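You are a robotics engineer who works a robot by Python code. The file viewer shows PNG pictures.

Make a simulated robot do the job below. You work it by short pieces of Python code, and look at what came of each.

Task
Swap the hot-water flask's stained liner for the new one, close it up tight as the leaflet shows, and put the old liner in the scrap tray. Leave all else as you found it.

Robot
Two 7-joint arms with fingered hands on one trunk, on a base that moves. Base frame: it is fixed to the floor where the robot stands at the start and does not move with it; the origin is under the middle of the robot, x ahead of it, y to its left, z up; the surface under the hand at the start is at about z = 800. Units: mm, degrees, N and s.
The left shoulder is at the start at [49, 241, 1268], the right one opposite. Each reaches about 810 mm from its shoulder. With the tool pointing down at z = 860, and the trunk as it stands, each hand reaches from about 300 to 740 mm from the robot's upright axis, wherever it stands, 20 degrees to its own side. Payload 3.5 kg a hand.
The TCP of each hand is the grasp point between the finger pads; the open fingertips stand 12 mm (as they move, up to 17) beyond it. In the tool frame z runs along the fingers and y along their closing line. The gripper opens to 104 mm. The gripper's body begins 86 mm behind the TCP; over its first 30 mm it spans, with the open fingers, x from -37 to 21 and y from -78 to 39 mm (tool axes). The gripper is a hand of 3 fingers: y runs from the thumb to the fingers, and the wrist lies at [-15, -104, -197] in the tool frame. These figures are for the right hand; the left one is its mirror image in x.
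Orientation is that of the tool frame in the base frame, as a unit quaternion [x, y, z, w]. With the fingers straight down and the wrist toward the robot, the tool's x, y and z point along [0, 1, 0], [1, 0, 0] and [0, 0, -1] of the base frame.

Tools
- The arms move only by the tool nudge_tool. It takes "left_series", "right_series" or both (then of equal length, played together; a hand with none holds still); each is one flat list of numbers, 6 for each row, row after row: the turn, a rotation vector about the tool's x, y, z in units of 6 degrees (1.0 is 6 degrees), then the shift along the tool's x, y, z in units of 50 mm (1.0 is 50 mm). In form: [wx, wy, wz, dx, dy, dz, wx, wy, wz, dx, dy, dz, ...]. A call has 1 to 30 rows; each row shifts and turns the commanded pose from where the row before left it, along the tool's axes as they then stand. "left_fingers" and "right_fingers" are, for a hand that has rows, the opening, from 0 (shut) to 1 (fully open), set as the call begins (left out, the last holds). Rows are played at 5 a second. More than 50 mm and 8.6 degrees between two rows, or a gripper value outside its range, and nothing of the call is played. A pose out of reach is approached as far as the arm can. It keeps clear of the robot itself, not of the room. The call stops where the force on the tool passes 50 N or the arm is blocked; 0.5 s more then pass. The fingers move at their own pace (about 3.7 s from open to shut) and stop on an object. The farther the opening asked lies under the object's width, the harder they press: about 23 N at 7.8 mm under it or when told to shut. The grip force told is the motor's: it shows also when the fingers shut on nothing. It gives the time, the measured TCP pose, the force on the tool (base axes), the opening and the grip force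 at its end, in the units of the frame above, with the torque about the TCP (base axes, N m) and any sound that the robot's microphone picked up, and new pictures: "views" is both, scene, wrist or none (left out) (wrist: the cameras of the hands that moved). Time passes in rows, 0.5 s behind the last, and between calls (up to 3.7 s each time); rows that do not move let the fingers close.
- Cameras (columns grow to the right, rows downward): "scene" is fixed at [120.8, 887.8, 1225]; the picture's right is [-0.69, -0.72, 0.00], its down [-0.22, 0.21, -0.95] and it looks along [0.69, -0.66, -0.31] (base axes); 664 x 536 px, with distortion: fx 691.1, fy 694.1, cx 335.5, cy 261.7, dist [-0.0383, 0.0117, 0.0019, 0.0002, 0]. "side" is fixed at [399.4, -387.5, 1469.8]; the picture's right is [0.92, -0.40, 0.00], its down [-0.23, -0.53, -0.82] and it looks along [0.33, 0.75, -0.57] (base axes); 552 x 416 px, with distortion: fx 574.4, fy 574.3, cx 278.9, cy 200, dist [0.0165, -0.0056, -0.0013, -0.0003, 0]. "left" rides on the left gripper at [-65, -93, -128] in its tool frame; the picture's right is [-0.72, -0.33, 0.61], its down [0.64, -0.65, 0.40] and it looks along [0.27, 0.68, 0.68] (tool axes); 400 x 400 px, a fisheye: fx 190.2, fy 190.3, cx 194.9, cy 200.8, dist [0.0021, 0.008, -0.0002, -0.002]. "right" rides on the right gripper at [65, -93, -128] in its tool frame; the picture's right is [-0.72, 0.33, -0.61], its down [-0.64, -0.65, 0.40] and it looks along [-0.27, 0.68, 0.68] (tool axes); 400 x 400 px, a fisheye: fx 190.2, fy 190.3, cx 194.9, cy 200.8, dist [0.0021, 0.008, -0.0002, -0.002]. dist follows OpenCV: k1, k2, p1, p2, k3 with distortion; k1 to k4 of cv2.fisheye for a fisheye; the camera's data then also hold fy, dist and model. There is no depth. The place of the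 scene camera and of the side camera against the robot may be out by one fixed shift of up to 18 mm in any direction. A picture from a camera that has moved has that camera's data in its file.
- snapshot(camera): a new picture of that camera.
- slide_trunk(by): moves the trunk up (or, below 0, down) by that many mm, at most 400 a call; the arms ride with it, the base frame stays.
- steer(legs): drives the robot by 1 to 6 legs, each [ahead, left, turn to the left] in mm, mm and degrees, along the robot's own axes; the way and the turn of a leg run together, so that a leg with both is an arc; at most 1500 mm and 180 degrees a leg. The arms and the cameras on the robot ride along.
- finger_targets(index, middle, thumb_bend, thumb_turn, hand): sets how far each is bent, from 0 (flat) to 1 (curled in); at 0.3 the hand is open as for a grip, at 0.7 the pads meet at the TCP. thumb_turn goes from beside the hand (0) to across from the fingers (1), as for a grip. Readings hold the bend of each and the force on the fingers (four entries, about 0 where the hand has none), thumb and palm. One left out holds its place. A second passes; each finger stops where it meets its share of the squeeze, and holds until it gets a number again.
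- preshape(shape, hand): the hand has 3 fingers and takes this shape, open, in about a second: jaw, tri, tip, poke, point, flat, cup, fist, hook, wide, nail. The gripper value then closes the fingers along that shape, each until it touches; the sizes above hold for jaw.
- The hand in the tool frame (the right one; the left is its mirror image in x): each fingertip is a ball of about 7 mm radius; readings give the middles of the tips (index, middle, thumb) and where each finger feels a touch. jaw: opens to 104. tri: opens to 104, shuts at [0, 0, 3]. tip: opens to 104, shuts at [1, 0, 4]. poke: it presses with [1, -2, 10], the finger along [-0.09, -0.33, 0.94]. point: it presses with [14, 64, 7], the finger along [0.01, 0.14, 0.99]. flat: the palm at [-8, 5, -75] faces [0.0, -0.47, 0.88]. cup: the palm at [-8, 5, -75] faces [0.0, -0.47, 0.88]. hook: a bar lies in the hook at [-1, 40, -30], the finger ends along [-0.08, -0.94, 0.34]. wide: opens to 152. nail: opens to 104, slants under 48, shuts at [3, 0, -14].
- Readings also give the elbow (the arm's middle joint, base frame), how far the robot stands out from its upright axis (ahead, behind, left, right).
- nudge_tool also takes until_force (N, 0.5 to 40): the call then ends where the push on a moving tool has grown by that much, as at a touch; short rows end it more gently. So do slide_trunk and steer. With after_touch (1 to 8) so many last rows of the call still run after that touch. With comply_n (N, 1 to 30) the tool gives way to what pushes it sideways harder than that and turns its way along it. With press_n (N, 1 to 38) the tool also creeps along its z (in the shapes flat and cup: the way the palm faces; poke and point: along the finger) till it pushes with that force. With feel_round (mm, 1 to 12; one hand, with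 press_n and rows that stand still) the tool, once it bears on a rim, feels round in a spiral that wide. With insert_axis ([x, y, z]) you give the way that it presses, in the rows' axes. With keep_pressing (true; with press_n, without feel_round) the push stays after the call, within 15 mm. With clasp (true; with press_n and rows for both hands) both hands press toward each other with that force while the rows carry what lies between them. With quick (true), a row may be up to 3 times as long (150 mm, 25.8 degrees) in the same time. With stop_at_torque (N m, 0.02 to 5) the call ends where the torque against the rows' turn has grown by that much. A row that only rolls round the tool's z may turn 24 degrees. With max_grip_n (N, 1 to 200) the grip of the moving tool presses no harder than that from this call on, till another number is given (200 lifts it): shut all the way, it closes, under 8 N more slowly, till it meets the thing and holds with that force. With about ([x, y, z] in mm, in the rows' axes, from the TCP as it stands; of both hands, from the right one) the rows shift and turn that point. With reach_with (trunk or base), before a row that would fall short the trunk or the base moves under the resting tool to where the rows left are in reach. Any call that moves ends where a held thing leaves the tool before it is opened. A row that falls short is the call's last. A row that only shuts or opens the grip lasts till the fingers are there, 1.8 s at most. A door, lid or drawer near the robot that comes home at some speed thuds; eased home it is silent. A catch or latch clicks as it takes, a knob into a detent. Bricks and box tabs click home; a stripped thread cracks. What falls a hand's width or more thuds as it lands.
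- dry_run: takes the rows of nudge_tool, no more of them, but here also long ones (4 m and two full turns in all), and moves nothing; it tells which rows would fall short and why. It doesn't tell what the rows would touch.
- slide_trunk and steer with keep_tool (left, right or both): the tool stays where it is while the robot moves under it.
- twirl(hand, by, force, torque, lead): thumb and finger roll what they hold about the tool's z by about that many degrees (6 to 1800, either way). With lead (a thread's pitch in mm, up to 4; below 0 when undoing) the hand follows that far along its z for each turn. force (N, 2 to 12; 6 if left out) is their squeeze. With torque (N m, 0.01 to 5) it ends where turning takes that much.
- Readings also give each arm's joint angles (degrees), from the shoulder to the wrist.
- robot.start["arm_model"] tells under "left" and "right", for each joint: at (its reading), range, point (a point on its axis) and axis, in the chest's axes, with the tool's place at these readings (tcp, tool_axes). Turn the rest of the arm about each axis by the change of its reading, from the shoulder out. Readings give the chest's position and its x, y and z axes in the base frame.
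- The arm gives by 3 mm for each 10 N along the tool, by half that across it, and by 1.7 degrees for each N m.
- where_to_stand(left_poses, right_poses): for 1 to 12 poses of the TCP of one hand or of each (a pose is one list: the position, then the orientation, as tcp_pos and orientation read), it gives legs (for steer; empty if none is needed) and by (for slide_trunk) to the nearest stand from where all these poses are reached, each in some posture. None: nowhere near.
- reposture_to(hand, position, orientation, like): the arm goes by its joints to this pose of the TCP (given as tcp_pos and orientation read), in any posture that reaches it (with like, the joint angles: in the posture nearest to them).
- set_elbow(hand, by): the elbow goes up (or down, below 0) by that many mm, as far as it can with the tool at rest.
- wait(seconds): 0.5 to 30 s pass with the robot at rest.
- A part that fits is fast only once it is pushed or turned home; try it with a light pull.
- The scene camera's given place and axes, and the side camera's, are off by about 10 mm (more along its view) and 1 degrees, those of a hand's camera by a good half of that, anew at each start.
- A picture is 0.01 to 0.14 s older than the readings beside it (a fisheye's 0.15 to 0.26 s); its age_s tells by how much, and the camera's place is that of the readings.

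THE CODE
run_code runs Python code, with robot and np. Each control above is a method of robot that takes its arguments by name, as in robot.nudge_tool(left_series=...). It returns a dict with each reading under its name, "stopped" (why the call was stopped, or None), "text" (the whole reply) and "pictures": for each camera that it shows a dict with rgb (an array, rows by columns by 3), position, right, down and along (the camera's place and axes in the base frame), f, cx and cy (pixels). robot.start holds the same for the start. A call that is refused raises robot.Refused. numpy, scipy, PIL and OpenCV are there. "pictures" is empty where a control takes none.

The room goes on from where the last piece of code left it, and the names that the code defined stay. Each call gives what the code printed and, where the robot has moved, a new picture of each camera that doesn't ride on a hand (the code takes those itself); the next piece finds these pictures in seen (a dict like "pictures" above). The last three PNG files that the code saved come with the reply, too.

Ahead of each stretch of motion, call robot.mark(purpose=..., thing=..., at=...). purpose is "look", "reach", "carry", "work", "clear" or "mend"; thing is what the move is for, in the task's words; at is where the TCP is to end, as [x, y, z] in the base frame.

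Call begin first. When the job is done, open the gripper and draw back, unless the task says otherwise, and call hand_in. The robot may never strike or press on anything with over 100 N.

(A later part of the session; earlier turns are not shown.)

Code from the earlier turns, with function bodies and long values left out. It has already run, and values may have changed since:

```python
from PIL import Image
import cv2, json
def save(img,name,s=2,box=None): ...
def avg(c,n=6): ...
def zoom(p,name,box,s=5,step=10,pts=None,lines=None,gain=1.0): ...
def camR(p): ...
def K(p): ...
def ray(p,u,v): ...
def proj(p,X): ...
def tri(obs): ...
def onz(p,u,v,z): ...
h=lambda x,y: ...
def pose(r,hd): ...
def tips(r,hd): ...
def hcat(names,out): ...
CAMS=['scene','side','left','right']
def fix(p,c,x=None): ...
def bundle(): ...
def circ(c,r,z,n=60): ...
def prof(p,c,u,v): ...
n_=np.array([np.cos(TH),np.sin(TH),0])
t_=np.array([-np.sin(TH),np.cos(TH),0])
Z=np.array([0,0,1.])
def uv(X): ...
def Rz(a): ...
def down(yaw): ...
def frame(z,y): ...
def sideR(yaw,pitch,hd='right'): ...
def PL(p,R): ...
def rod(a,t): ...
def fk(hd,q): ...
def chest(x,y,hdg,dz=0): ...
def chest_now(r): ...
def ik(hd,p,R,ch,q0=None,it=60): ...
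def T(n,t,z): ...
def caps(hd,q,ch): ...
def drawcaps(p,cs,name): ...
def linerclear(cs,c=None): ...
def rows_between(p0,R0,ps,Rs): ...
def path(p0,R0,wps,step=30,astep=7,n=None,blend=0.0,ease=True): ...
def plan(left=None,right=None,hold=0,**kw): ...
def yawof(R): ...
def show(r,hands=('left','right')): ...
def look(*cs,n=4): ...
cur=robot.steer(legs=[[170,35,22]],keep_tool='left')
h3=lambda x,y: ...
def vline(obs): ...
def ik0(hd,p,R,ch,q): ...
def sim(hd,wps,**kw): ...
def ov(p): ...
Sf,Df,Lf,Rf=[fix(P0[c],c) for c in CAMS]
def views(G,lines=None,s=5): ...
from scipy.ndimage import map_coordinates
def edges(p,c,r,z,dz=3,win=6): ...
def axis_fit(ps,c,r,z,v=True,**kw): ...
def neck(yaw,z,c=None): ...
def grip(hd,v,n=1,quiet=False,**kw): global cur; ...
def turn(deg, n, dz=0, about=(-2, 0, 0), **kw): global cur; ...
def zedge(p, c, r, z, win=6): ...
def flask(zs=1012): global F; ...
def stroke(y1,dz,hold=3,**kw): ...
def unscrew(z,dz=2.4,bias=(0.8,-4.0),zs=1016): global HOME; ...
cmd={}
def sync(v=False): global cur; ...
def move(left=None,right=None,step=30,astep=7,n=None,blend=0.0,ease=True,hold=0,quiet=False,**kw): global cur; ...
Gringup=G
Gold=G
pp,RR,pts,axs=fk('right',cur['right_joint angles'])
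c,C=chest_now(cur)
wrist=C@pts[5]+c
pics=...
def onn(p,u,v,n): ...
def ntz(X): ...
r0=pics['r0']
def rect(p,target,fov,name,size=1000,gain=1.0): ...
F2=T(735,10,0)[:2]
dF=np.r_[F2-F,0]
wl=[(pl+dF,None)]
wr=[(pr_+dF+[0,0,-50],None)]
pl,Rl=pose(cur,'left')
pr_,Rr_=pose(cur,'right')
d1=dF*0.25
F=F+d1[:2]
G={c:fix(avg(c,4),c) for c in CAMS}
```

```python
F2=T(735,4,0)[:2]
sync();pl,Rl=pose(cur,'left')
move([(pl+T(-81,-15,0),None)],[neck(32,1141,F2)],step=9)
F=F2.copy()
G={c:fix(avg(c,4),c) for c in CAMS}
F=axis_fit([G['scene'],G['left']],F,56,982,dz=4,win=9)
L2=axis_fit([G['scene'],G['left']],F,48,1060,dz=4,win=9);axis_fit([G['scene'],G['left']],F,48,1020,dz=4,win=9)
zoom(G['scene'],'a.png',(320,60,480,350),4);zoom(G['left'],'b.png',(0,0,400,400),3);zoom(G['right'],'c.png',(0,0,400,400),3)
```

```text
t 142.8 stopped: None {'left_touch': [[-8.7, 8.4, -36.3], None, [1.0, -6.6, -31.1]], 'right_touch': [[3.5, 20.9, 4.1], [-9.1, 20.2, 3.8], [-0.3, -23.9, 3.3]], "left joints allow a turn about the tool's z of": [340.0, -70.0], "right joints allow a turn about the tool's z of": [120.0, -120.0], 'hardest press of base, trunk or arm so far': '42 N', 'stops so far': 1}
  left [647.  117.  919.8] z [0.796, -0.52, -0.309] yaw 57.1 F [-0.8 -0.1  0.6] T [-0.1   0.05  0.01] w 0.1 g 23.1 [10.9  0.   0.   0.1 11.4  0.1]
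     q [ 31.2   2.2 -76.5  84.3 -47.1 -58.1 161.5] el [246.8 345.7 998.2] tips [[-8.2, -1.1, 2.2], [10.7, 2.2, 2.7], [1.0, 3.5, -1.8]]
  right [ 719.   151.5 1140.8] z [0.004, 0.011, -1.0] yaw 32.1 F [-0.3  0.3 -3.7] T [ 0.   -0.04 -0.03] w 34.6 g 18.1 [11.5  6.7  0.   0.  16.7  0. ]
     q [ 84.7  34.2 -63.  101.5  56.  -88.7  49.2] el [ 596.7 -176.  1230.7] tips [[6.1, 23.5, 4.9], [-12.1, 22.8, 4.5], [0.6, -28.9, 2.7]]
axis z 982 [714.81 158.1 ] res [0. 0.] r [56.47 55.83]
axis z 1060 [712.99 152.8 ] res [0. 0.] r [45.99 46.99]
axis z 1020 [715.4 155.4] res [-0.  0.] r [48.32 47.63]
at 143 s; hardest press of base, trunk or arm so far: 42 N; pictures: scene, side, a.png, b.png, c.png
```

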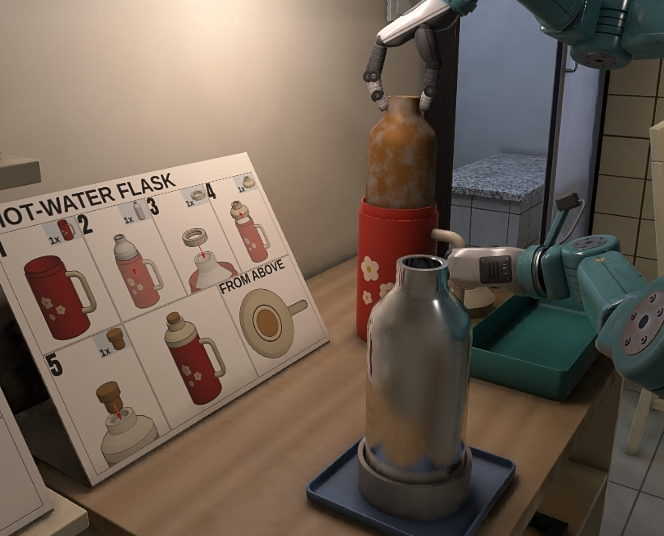

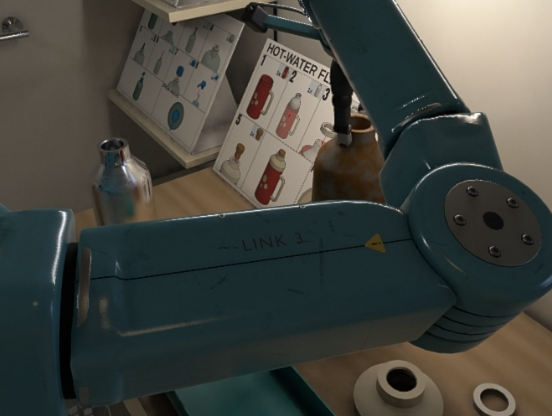

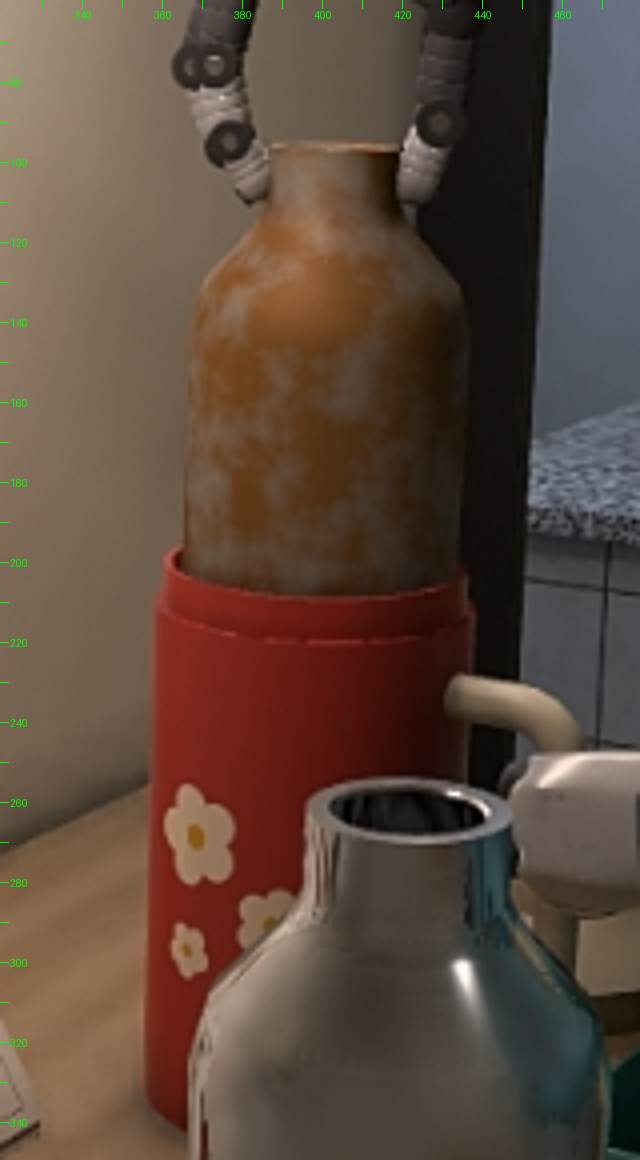

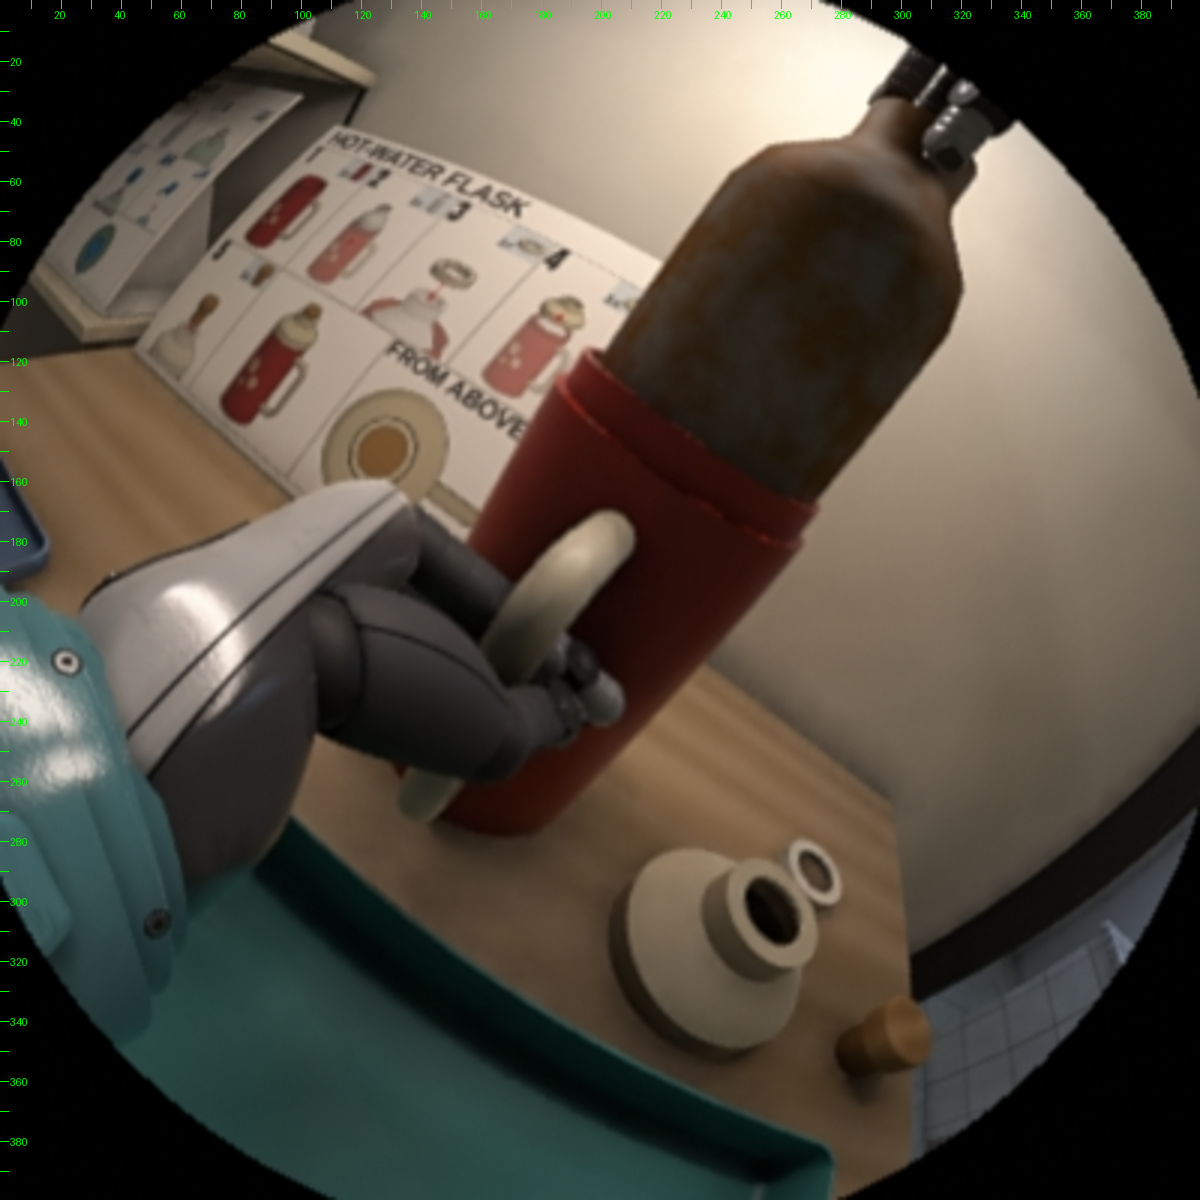

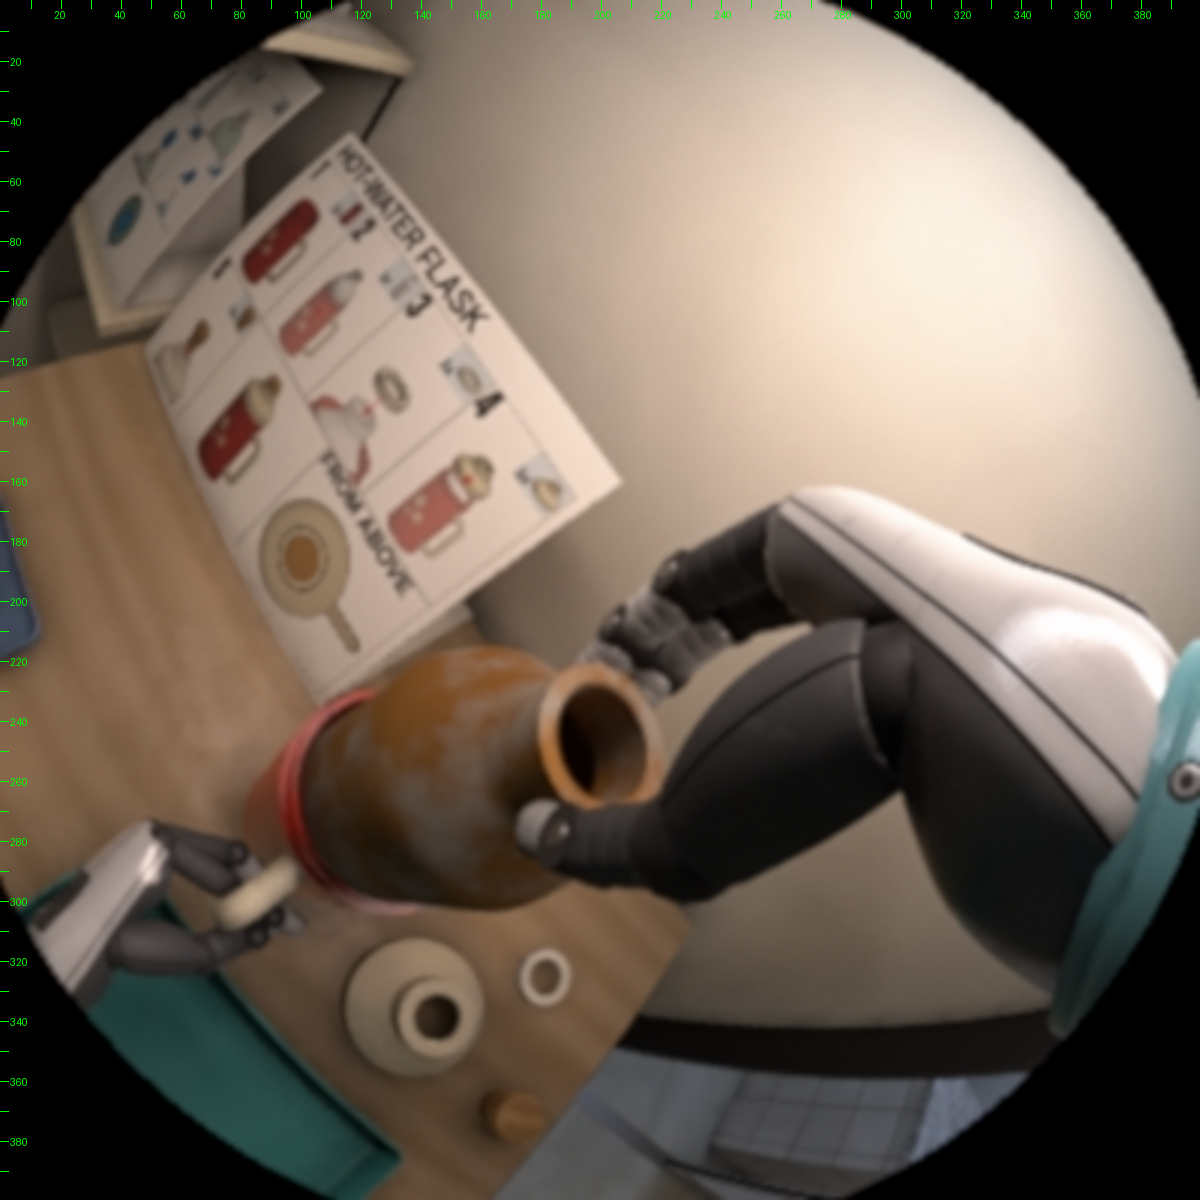

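```python
sync();pl,Rl=pose(cur,'left');zl=Rl.apply([0,0,1])
RB=sideR(-33,0,'left');zb=RB.apply([0,0,1]);H=np.r_[F,1122]-80*zb
ss=[0,3,8,15,24,38,56];ps_=[pl-s*zl-Rl.apply([0,min(s/8,1)*0.5,0]) for s in ss];Rs_=[Rl]*len(ss)
a,b=path(ps_[-1],Rl,[(pl-85*zl+[0,0,25],None),(H,RB)],step=28,blend=.8)
rows=rows_between(pl,Rl,ps_+list(a),Rs_+b)
q=np.array(cur['left_joint angles']);ch=chest_now(cur)
for p_,R_x in zip(ps_+list(a),Rs_+b):
    q,e,mg,el=ik0('left',p_,R_x,ch,q);print(p_.round(),q.round(),el.round(),linerclear(caps('left',q,ch)))
print(robot.dry_run(left_series=rows)['text'])
```

```text
[647. 118. 920.] [ 31.   3. -76.  85. -47. -58. 161.] [247. 346. 998.] 108
[644. 119. 921.] [ 31.   3. -76.  86. -47. -58. 161.] [246. 348. 997.] 108
[640. 121. 922.] [ 31.   4. -76.  87. -47. -59. 161.] [243. 352. 996.] 108
[635. 125. 925.] [ 30.   5. -76.  89. -46. -59. 160.] [238. 357. 995.] 109
[627. 130. 927.] [ 30.   7. -77.  92. -46. -60. 159.] [233. 363. 994.] 110
[616. 137. 932.] [ 29.   9. -77.  96. -46. -61. 158.] [225. 373. 993.] 111
[602. 146. 937.] [ 28.  12. -77. 100. -46. -63. 157.] [214. 386. 992.] 114
[596. 151. 948.] [ 28.  13. -76. 104. -44. -64. 155.] [210. 393. 993.] 114
[588. 159. 968.] [ 28.  15. -76. 110. -42. -66. 152.] [207. 403. 995.] 114
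[589. 166. 989.] [ 29.  17. -75. 112. -42. -66. 152.] [208. 410. 998.] 110
[ 597.  172. 1010.] [ 30.  17. -73. 114. -41. -66. 152.] [ 213.  415. 1002.] 103
[ 607.  178. 1032.] [ 32.  17. -72. 115. -40. -65. 153.] [ 220.  418. 1006.] 96
[ 617.  184. 1054.] [ 34.  17. -70. 115. -39. -64. 153.] [ 228.  421. 1011.] 90
[ 627.  190. 1076.] [ 35.  17. -69. 115. -38. -63. 154.] [ 235.  424. 1016.] 84
[ 637.  195. 1098.] [ 37.  16. -67. 115. -38. -62. 155.] [ 244.  425. 1021.] 79
[ 644.  200. 1114.] [ 38.  16. -66. 115. -37. -61. 155.] [ 250.  426. 1025.] 76
[ 648.  202. 1122.] [ 39.  16. -65. 115. -37. -60. 155.] [ 253.  427. 1027.] 75
every row is in reach
left fingertips at the last pose, as now bent (base frame): [[649.0, 197.0, 1130.0], [651.0, 201.0, 1111.0], [648.0, 204.0, 1121.0]]
at 143 s; hardest press of base, trunk or arm so far: 42 N; pictures: scene, side
```

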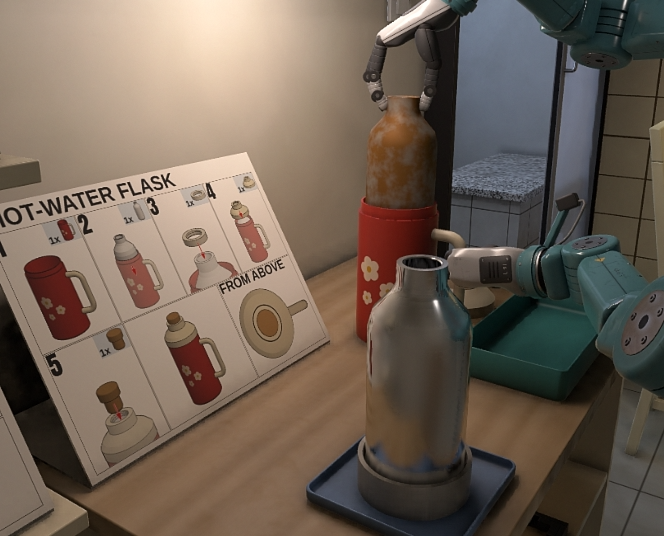

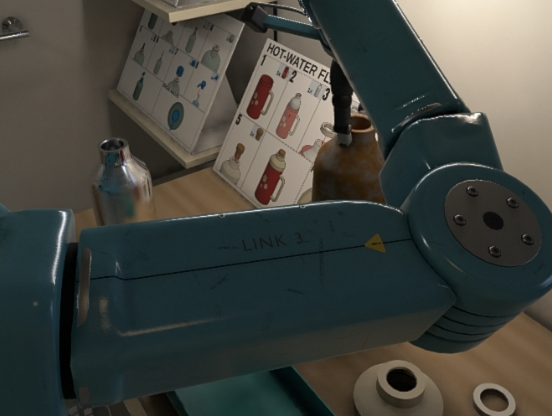

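```python
robot.mark(purpose='clear',thing='flask handle',at=[float(x) for x in ps_[-1]])
cur=robot.nudge_tool(left_series=rows[:42],left_fingers=0.23);cmd['left']=(ps_[-1],Rl);show(cur)
g,s_=look('left','scene');F=axis_fit([s_,g],F,56,982,dz=4,win=9)
if not cur['stopped'] and np.linalg.norm(F-[715,158])<12:
    robot.mark(purpose='reach',thing='old liner',at=[float(x) for x in H])
    cur=robot.nudge_tool(left_series=rows[42:]);cmd['left']=(H,RB);show(cur)
    cur=robot.preshape(shape='wide',hand='left');show(cur)
G={c:fix(avg(c,4),c) for c in CAMS};Gshelf=G
zoom(G['left'],'b.png',(0,0,400,400),3);zoom(g,'a.png',(0,0,400,400),2)
```

```text
t 145.9 stopped: None {'left_touch': [[-5.6, 17.1, -4.3], [11.7, 16.9, 2.4], None], 'right_touch': [[4.0, 20.1, 4.0], [-9.0, 20.4, 4.3], [0.1, -23.7, 2.9]], "left joints allow a turn about the tool's z of": [340.0, -100.0], 'hardest press of base, trunk or arm so far': '42 N', 'stops so far': 1}
  left [601.6 145.7 934.5] z [0.797, -0.521, -0.306] yaw 57.0 F [ 3.9 -0.7  0.3] T [ 0.02 -0.01 -0.04] w 23.9 g 0.1 [0.7 2.6 0.  0.  0.  0.1]
     q [ 28.   11.7 -77.   99.6 -46.4 -62.4 157.8] el [215.1 385.1 991.7] tips [[-6.1, 19.5, 4.9], [11.3, 20.5, 4.7], [-0.8, -20.1, 2.9]]
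  right [ 716.5  152.2 1141.8] z [-0.008, 0.002, -1.0] yaw 32.1 F [-3.2  0.6 -1.4] T [-0.09  0.19 -0.04] w 35.2 g 17.8 [11.2  6.6  0.   0.  18.4  0. ]
     q [ 84.9  33.8 -63.  100.9  56.6 -89.1  49. ] el [ 596.5 -173.3 1233.8] tips [[6.1, 23.5, 4.9], [-11.2, 23.2, 4.5], [0.6, -28.9, 2.7]]
axis z 982 [700.53 156.34] res [-0. -0.] r [59.65 57.04]
at 146 s; hardest press of base, trunk or arm so far: 42 N; pictures: scene, side, b.png, a.png
```

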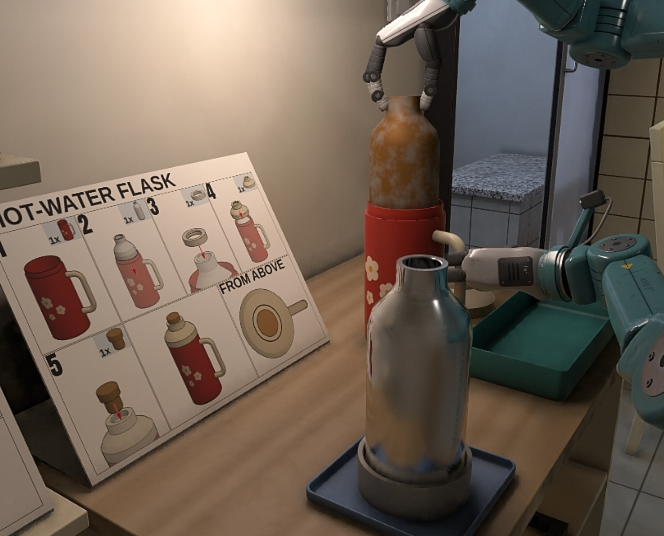

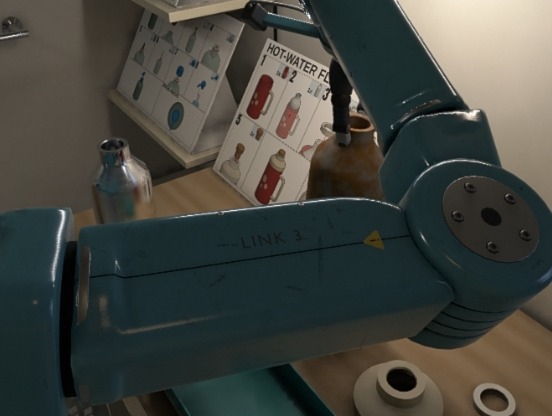

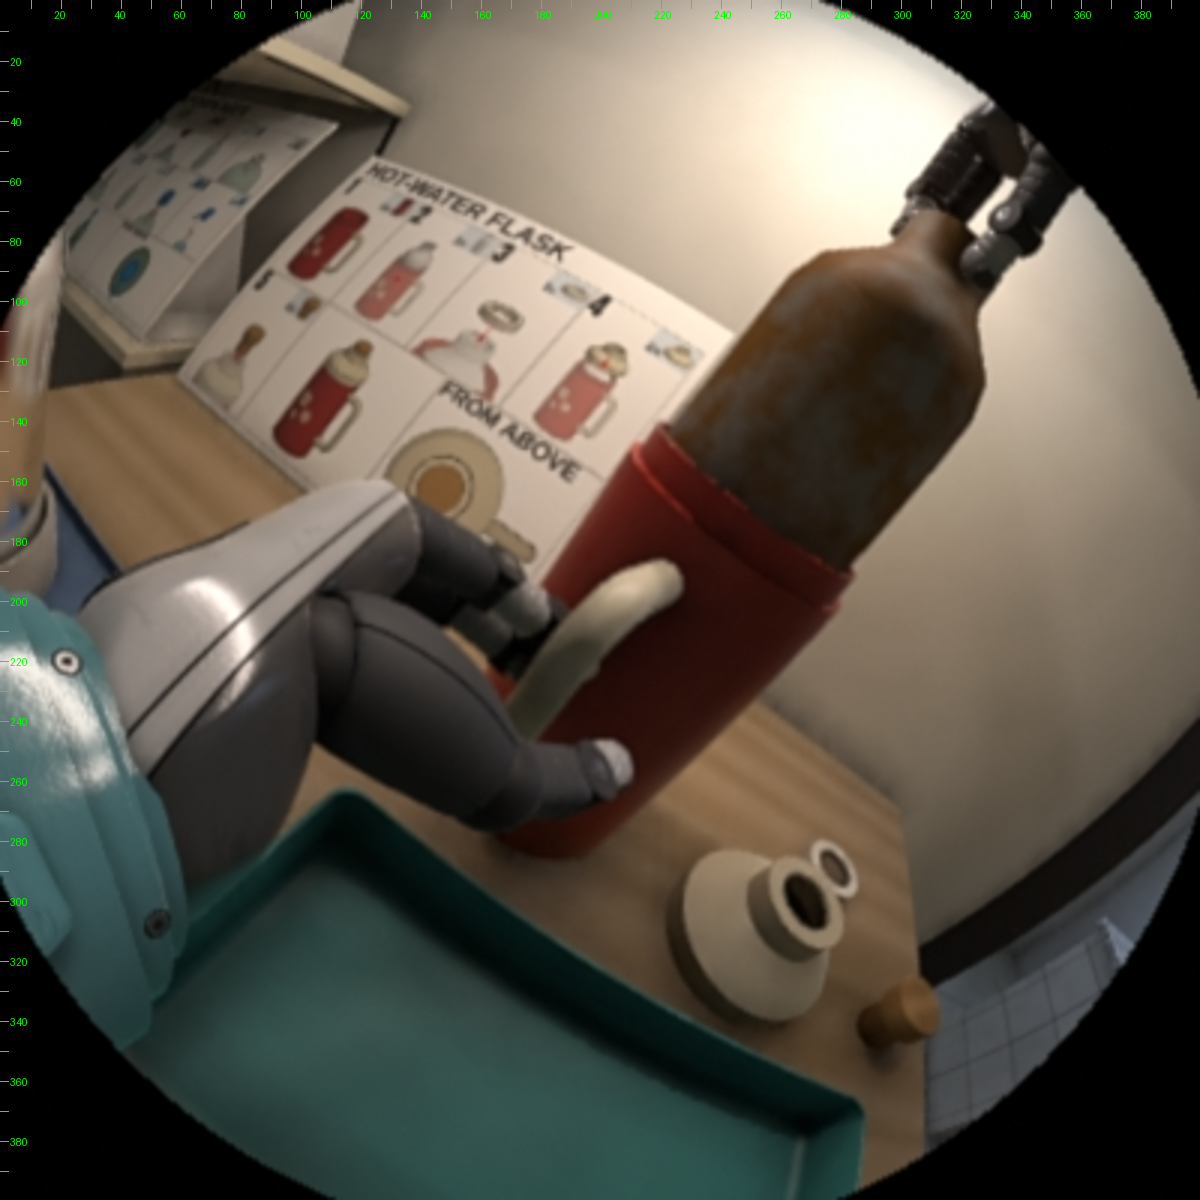

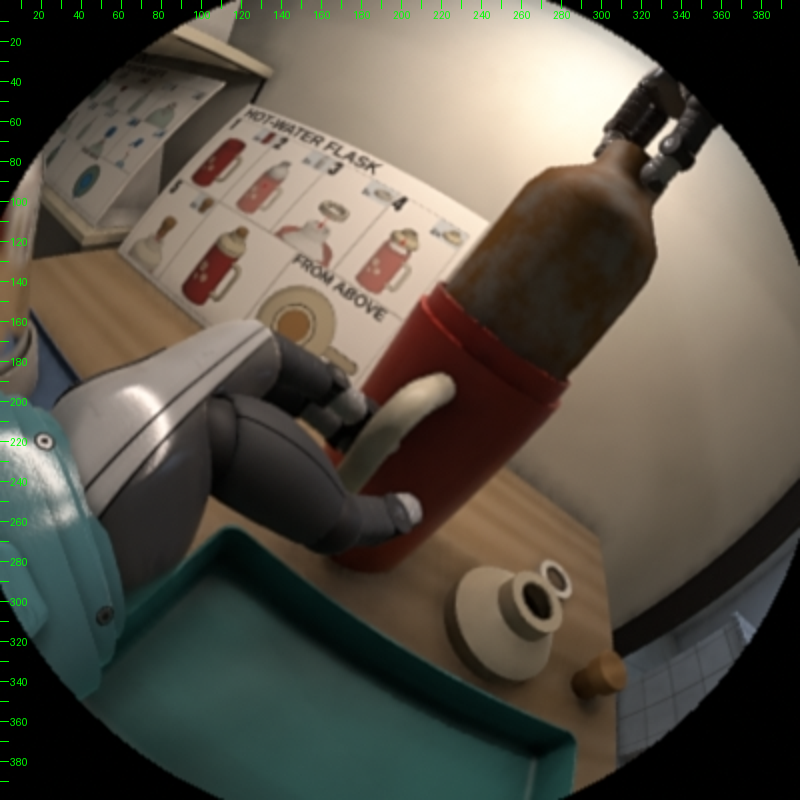

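```python
robot.mark(purpose='mend',thing='flask handle',at=[602,146,936])
grip('left',0.48)
G={c:fix(avg(c,4),c) for c in CAMS}
F=axis_fit([G['scene'],G['left']],[705,157],56,982,dz=4,win=9);F=axis_fit([G['scene'],G['left']],F,56,982,dz=4,win=5)
ovs=lambda p:[proj(p,circ(F,r,z)) for r,z in((53,1004),(56,990),(55,801))]
zoom(G['left'],'b.png',(0,0,400,400),3,lines=ovs(G['left']));zoom(G['scene'],'a.png',(320,60,480,350),4,lines=ovs(G['scene']),gain=1.4);zoom(G['right'],'c.png',(0,180,240,400),4,lines=ovs(G['right']))
```

```text
t 146.7 stopped: None {'left_mean force': [1.14, 0.48, 0.19], 'right_mean force': [-1.39, 0.01, -2.54], 'right_touch': [[4.1, 20.5, 3.8], [-9.1, 19.9, 4.5], [-0.3, -23.5, 2.7]], "left joints allow a turn about the tool's z of": [340.0, -100.0], 'hardest press of base, trunk or arm so far': '42 N', 'stops so far': 1}
  left [601.3 146.5 934.4] z [0.795, -0.521, -0.309] yaw 57.0 F [ 0.  -0.4  0.5] T [ 0.01  0.03 -0.01] w 50.6 g 0.1 [0. 0. 0. 0. 0. 0.]
     q [ 27.8  11.8 -77.1  99.8 -46.5 -62.6 157.8] el [213.5 384.2 992.7] tips [[-5.9, 32.9, 4.2], [11.1, 32.7, 2.5], [-0.2, -32.2, 2.7]]
  right [ 720.   151.  1140.7] z [-0.001, 0.003, -1.0] yaw 32.1 F [-0.6  0.3 -3. ] T [ 0.07 -0.01  0.02] w 35.2 g 17.9 [11.8  7.4  0.1  0.1 17.2  0. ]
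     q [ 84.8  34.  -63.  101.   56.3 -88.9  49. ] el [ 596.5 -173.3 1233.8] tips [[6.1, 23.5, 4.9], [-11.2, 23.2, 4.5], [0.6, -28.9, 2.7]]
axis z 982 [704.16 156.41] res [-0.  0.] r [62.57 54.66]
axis z 982 [711.56 157.44] res [0. 0.] r [56.42 55.77]
at 147 s; hardest press of base, trunk or arm so far: 42 N; pictures: scene, side, b.png, a.png, c.png
```

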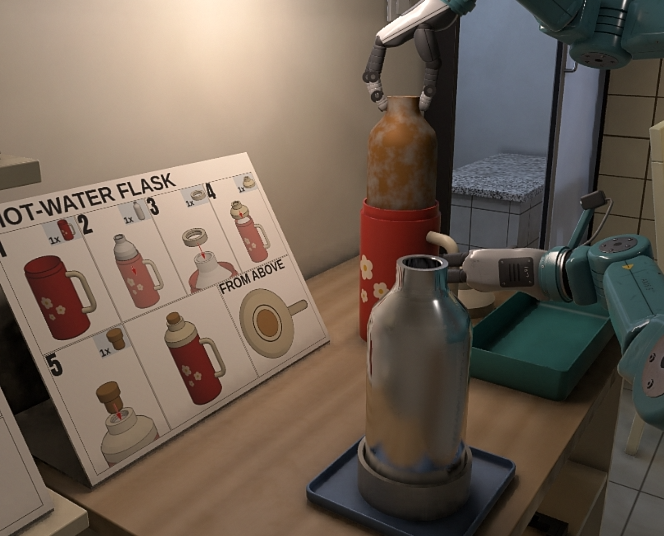

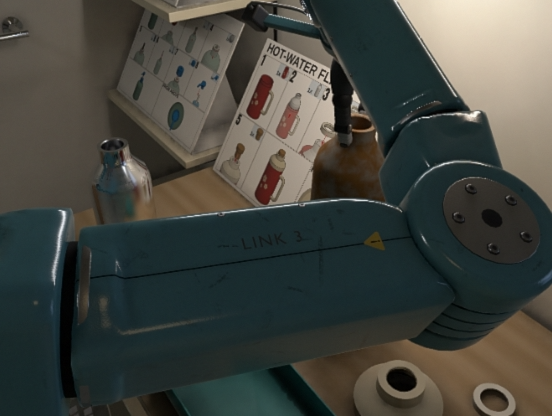

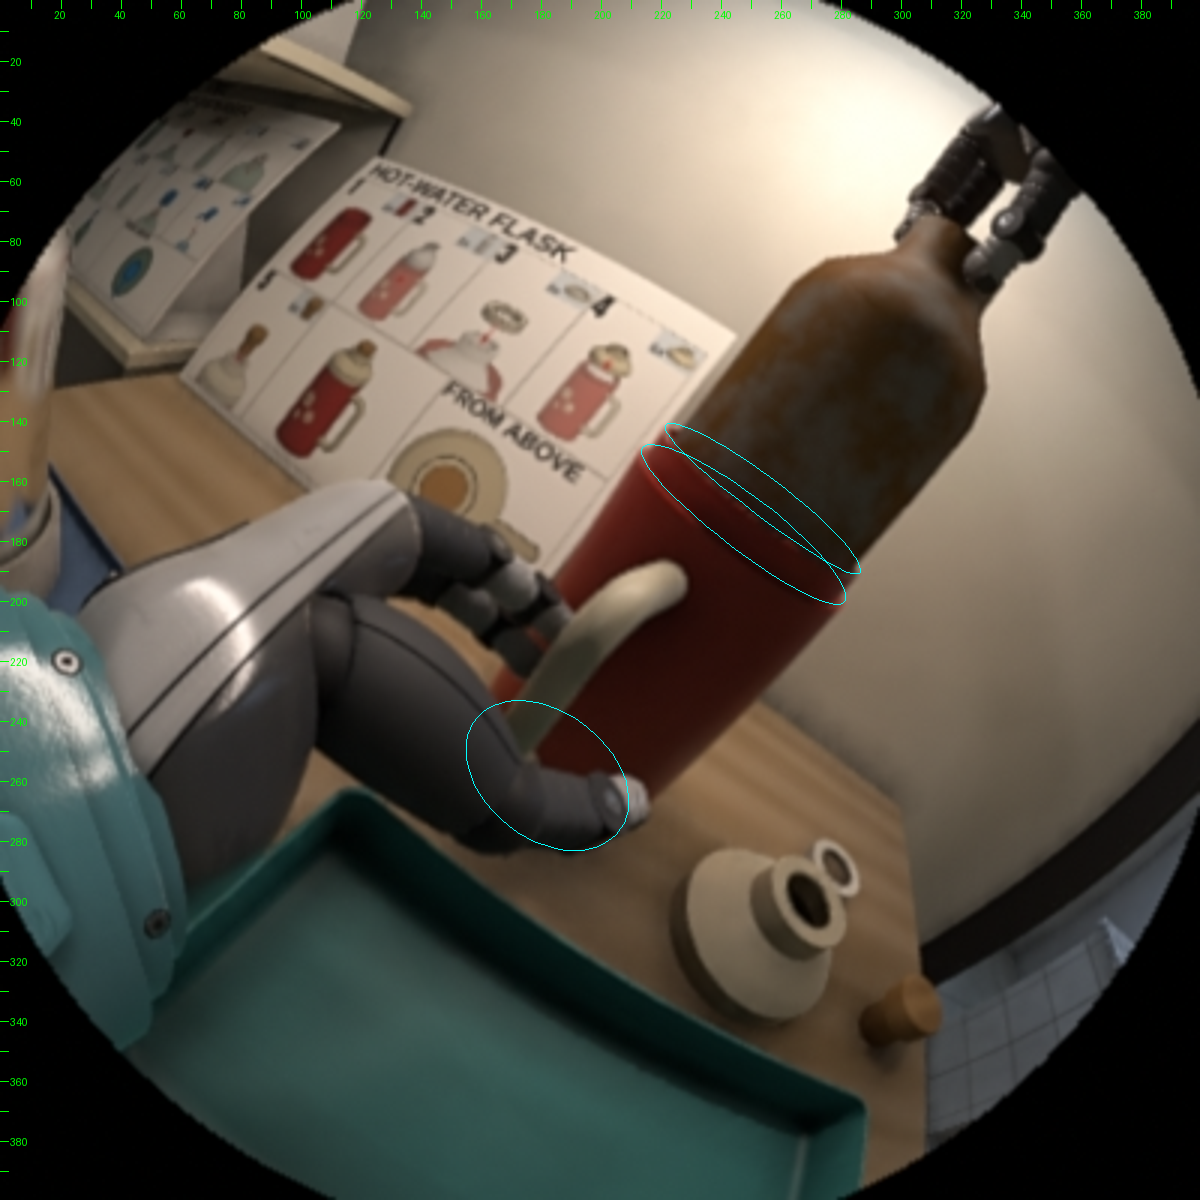

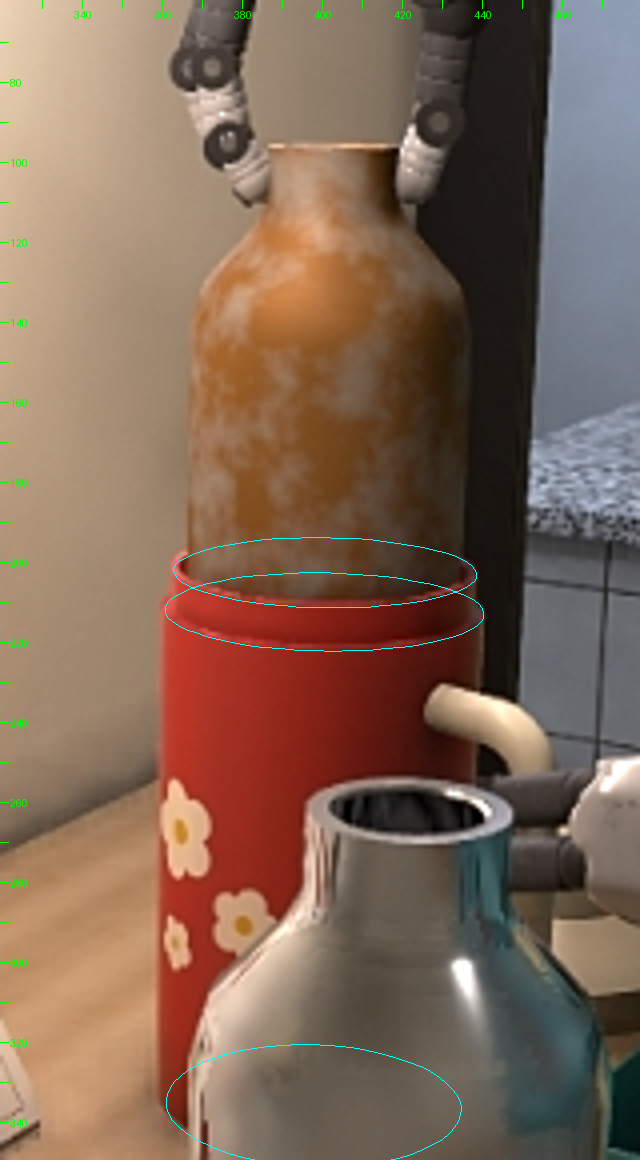

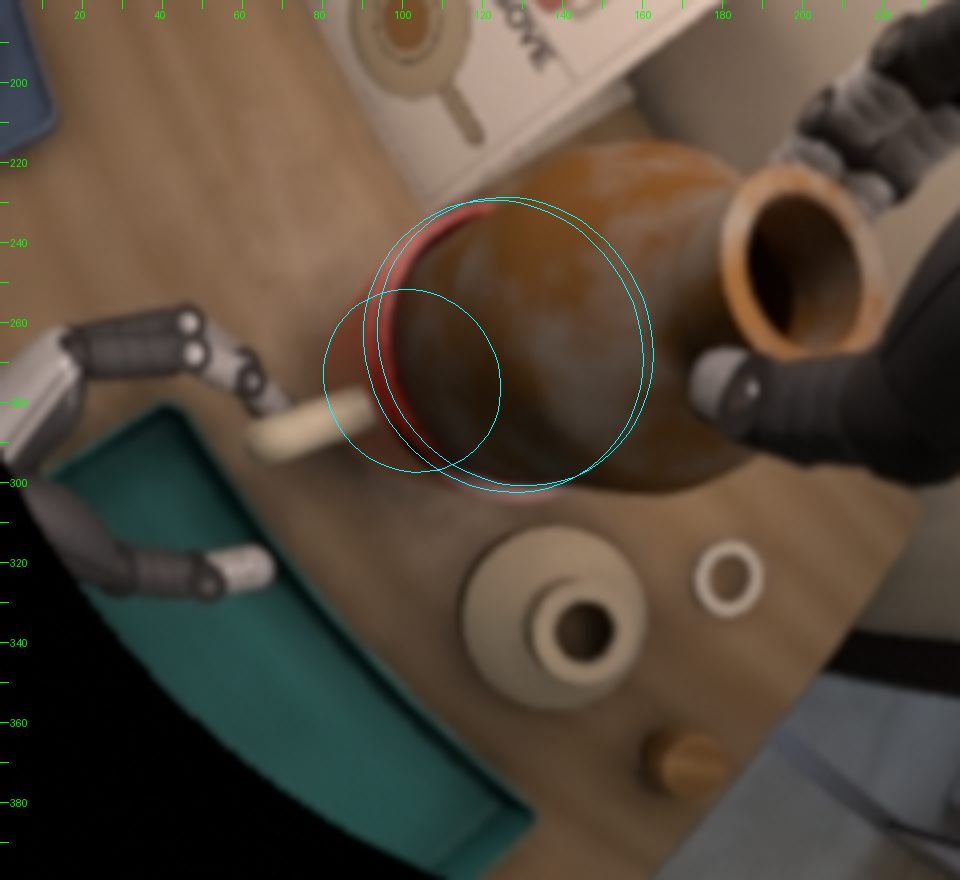

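```python
sync();pl,Rl=pose(cur,'left');zl=Rl.apply([0,0,1]);yl=Rl.apply([0,1,0])
H=np.r_[F,1122]-80*zb
wl=[(pl+11*yl-4*zl,None),(pl+15*yl-42*zl,None),(pl+22*yl-42*zl+[0,0,65],None),(H,RB)]
sim('left',wl,step=22,blend=.35)
robot.mark(purpose='reach',thing='old liner',at=[float(x) for x in H])
move(left=wl,step=22,blend=.35)
if not cur['stopped']:
    cur=robot.preshape(shape='wide',hand='left');show(cur)
G={c:fix(avg(c,4),c) for c in CAMS};Gshelf=G
zoom(G['left'],'b.png',(0,0,400,400),3)
```

```text
left [602. 157. 937.] [ 28.  14. -76. 101. -45. -62. 157.] 0.0 [211. 394. 994.] 110
left [578. 180. 953.] [ 27.  20. -76. 110. -44. -64. 155.] 0.0 [192. 422. 997.] 112
left [579. 185. 993.] [ 30.  21. -74. 117. -38. -68. 149.] 0.0 [ 201.  429. 1004.] 108
left [ 591.  189. 1031.] [ 32.  20. -72. 120. -35. -69. 147.] 0.0 [ 214.  432. 1010.] 101
left [ 612.  194. 1067.] [ 35.  19. -69. 119. -36. -66. 150.] 0.0 [ 228.  432. 1016.] 90
left [ 633.  198. 1102.] [ 37.  17. -67. 117. -36. -63. 153.] 0.0 [ 243.  429. 1022.] 81
left [ 644.  201. 1122.] [ 39.  16. -65. 115. -37. -61. 155.] 0.0 [ 251.  427. 1026.] 76
t 149.8 stopped: None {'right_touch': [[4.0, 20.9, 4.0], [-8.9, 20.1, 4.6], [-0.9, -24.0, 2.8]], "left joints allow a turn about the tool's z of": [310.0, -110.0], 'hardest press of base, trunk or arm so far': '42 N', 'stops so far': 1}
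  left [ 644.9  197.6 1123.6] z [0.838, -0.546, -0.001] yaw 56.9 F [-0.3  0.4 -0.4] T [-0.02  0.01 -0.02] w 51.6 g 0.0 [0.  0.  0.1 0.1 0.1 0. ]
     q [ 35.7  14.3 -62.4 115.5 -37.5 -59.  151.8] el [ 246.6  412.6 1017.7] tips [[-5.9, 32.9, 4.2], [11.1, 32.7, 2.5], [-0.2, -32.2, 2.7]]
t 150.7 stopped: None {'right_touch': [[3.7, 21.2, 3.4], [-9.1, 20.0, 3.7], [-1.0, -24.2, 3.0]], 'hardest press of base, trunk or arm so far': '42 N', 'stops so far': 1}
  left [ 645.1  197.6 1123.5] z [0.838, -0.546, -0.001] yaw 56.9 F [ 0.1 -1.2  0.5] T [-0.03 -0.01 -0.04] w 147.3 g 0.0 [0.  0.  0.  0.1 0.  0. ]
     q [ 35.7  14.3 -62.4 115.5 -37.5 -59.1 151.8] el [ 246.6  412.6 1017.7] tips [[-6.6, 81.2, -12.8], [11.1, 82.1, -12.7], [-0.6, -81.3, -11.3]]
  right [ 719.9  151.  1140.7] z [-0.001, 0.003, -1.0] yaw 32.1 F [-0.7  0.8 -3.2] T [-0.01  0.01  0.03] w 35.2 g 17.2 [11.8  7.4  0.   0.  17.3  0. ]
     q [ 84.9  34.  -63.  101.   56.2 -88.9  49. ] el [ 598.2 -172.3 1234.4] tips [[6.1, 23.5, 4.9], [-11.2, 23.2, 4.5], [0.6, -28.9, 2.7]]
at 151 s; hardest press of base, trunk or arm so far: 42 N; pictures: scene, side, b.png
```

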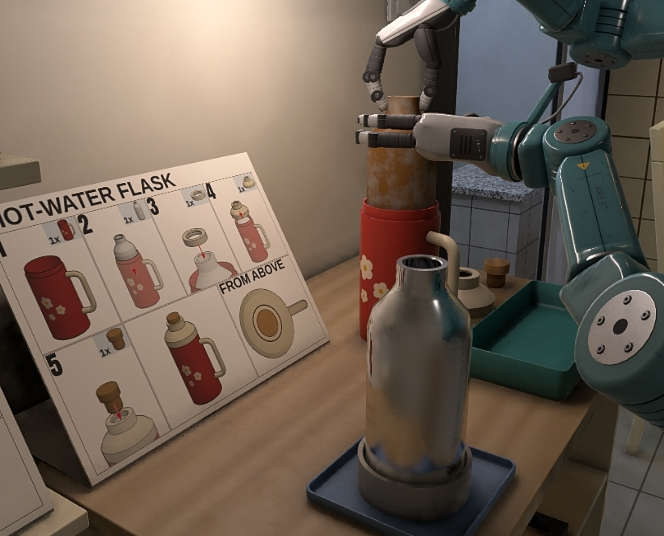

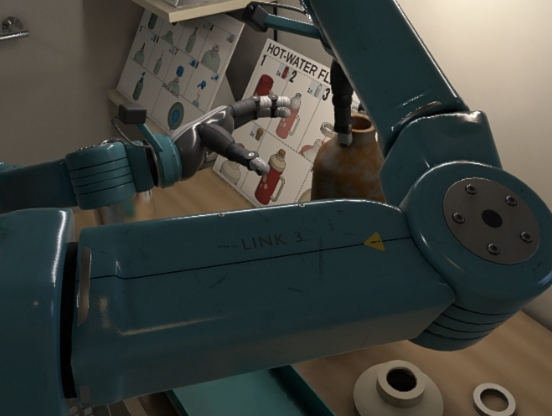

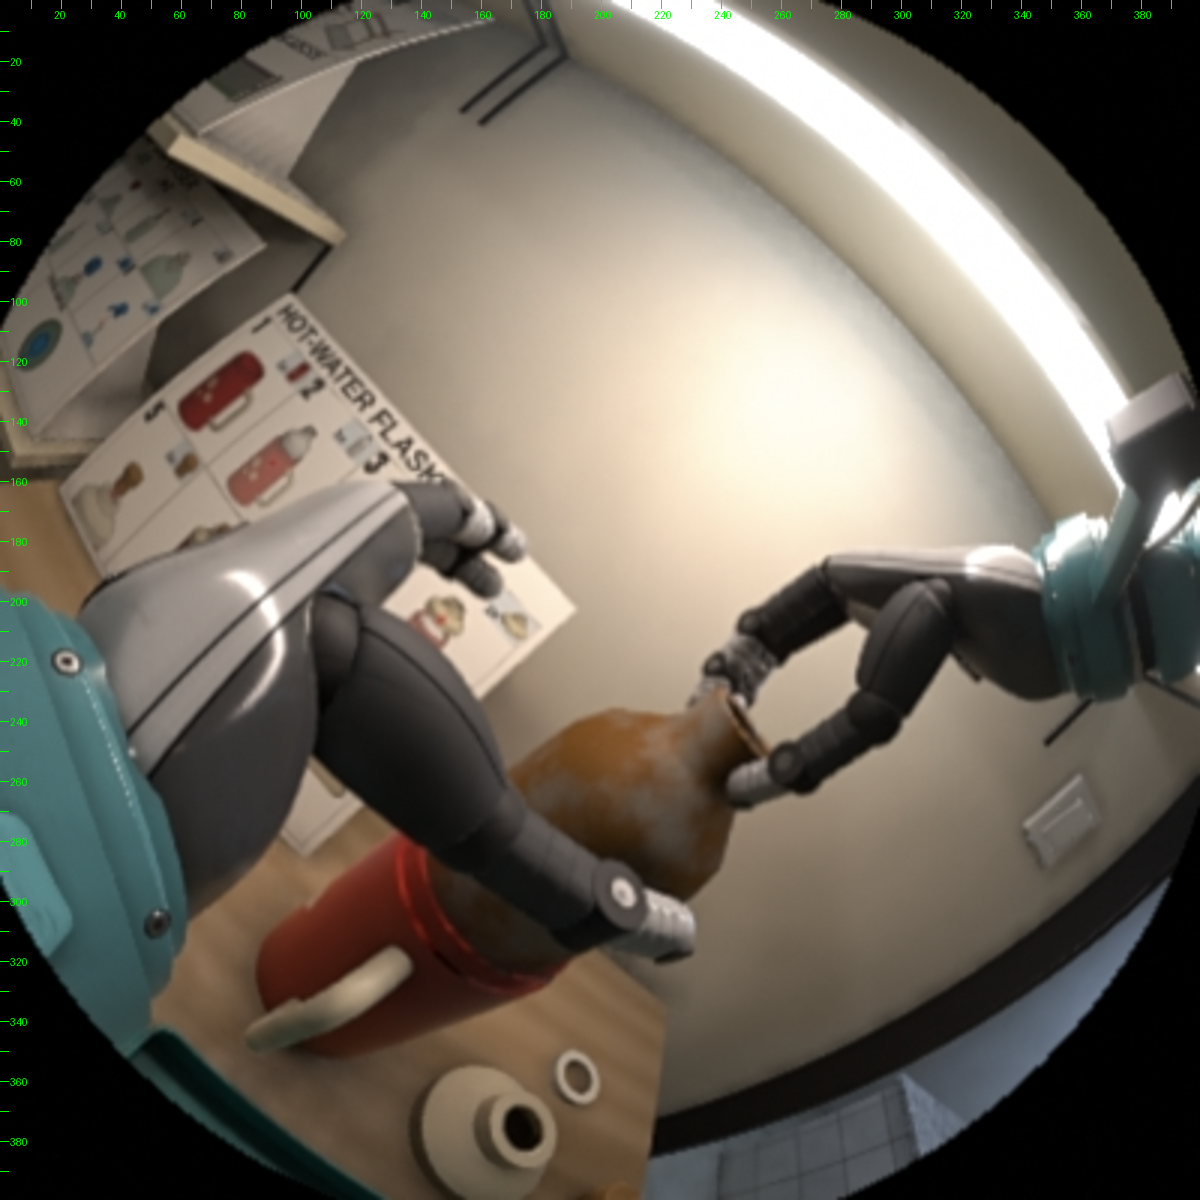

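```python
gl=Gshelf['left']
def sl(p,u,v):
    o,d=ray(p,u,v);return (o@n_,o[2],d[2]/(d@n_))
def isect(a,b):
    n=(b[1]-a[1]+a[2]*a[0]-b[2]*b[0])/(a[2]-b[2]);return np.round([n,a[1]+a[2]*(n-a[0])],1)
print(ntz(gl['position']),ntz(r0['position']))
def profile(p,t,name):
    o=p['position'];ss=np.linspace(0.2,1.6,141);out=[]
    for s in ss:
        nn=o@n_+(1425-o[2])/s;X=T(nn,t,1425);u=proj(p,X)[0]
        out.append([map_coordinates(p['rgb'][...,k].astype(float),[[u[1]],[u[0]]],order=1)[0] for k in range(3)])
    return ss,np.array(out)
ss,pf=profile(gl,130,'');print([(round(s,2),int(v.mean())) for s,v in zip(ss,pf) if v.mean()>5][15:])
def plane_img(p,z,name):
    tt,nn=np.meshgrid(np.linspace(650,-450,1100),np.linspace(1020,560,460));X=nn[...,None]*n_+tt[...,None]*t_+z*Z
    m=proj(p,X.reshape(-1,3)).reshape(460,1100,2).astype(np.float32);return cv2.remap(p['rgb'],m[...,0],m[...,1],cv2.INTER_CUBIC)
Image.fromarray(np.clip(np.r_[plane_img(gl,1437,''),plane_img(r0,1437,'')]*1.3,0,255).astype(np.uint8)).save('a.png')
print('r0 lamp low',sl(r0,321,35),'lamp high',sl(r0,337,39),'edge',sl(r0,352,66),'wall',sl(r0,318,40))
zoom(gl,'b.png',(140,0,400,160),5,gain=1.5)
```

```text
[ 508.4    90.07 1192.69] [ 367.62  -96.59 1256.41]
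[(np.float64(0.35), 243), (np.float64(0.36), 241), (np.float64(0.37), 239), (np.float64(0.38), 237), (np.float64(0.39), 234), (np.float64(0.4), 230), (np.float64(0.41), 225), (np.float64(0.42), 220), (np.float64(0.43), 215), (np.float64(0.44), 211), (np.float64(0.45), 205), (np.float64(0.46), 200), (np.float64(0.47), 192), (np.float64(0.48), 183), (np.float64(0.49), 174), (np.float64(0.5), 163), (np.float64(0.51), 132), (np.float64(0.52), 140), (np.float64(0.53), 151), (np.float64(0.54), 160), (np.float64(0.55), 165), (np.float64(0.56), 171), (np.float64(0.57), 175), (np.float64(0.58), 178), (np.float64(0.59), 182), (np.float64(0.6), 185), (np.float64(0.61), 188), (np.float64(0.62), 190), (np.float64(0.63), 192), (np.float64(0.64), 194), (np.float64(0.65), 198), (np.float64(0.66), 202), (np.float64(0.67), 207), (np.float64(0.68), 215), (np.float64(0.69), 231), (np.float64(0.7), 251), (np.float64(0.71), 254), (np.float64(0.72), 254), (np.float64(0.73), 255), (np.float64(0.74), 254), (np.float64(0.75), 254), (np.float64(0.76), 254), (np.float64(0.77), 255), (np.float64(0.78), 254), (np.float64(0.79), 254), (np.float64(0.8), 254), (np.float64(0.81), 254), (np.float64(0.82), 254), (np.float64(0.83), 254), (np.float64(0.84), 254), (np.float64(0.85), 240), (np.float64(0.86), 201), (np.float64(0.87), 175), (np.float64(0.88), 150), (np.float64(0.89), 124), (np.float64(0.9), 114), (np.float64(0.91), 109), (np.float64(0.92), 105), (np.float64(0.93), 102), (np.float64(0.94), 100), (np.float64(0.95), 98), (np.float64(0.96), 96), (np.float64(0.97), 94), (np.float64(0.98), 93), (np.float64(0.99), 91), (np.float64(1.0), 90), (np.float64(1.01), 88), (np.float64(1.02), 87), (np.float64(1.03), 86), (np.float64(1.04), 85), (np.float64(1.05), 84), (np.float64(1.06), 84), (np.float64(1.07),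 83), (np.float64(1.08), 83), (np.float64(1.09), 83), (np.float64(1.1), 83), (np.float64(1.11), 81), (np.float64(1.12), 71), (np.float64(1.13), 41), (np.float64(1.14), 12)]
r0 lamp low (np.float64(367.6182488242662), np.float64(1256.4054752988397), np.float64(0.3202194199025314)) lamp high (np.float64(367.6182488242662), np.float64(1256.4054752988397), np.float64(0.3835148992355484)) edge (np.float64(367.6182488242662), np.float64(1256.4054752988397), np.float64(0.3763601056773581)) wall (np.float64(367.6182488242662), np.float64(1256.4054752988397), np.float64(0.2895211123649135))
at 151 s; hardest press of base, trunk or arm so far: 42 N; pictures: a.png, b.png
```

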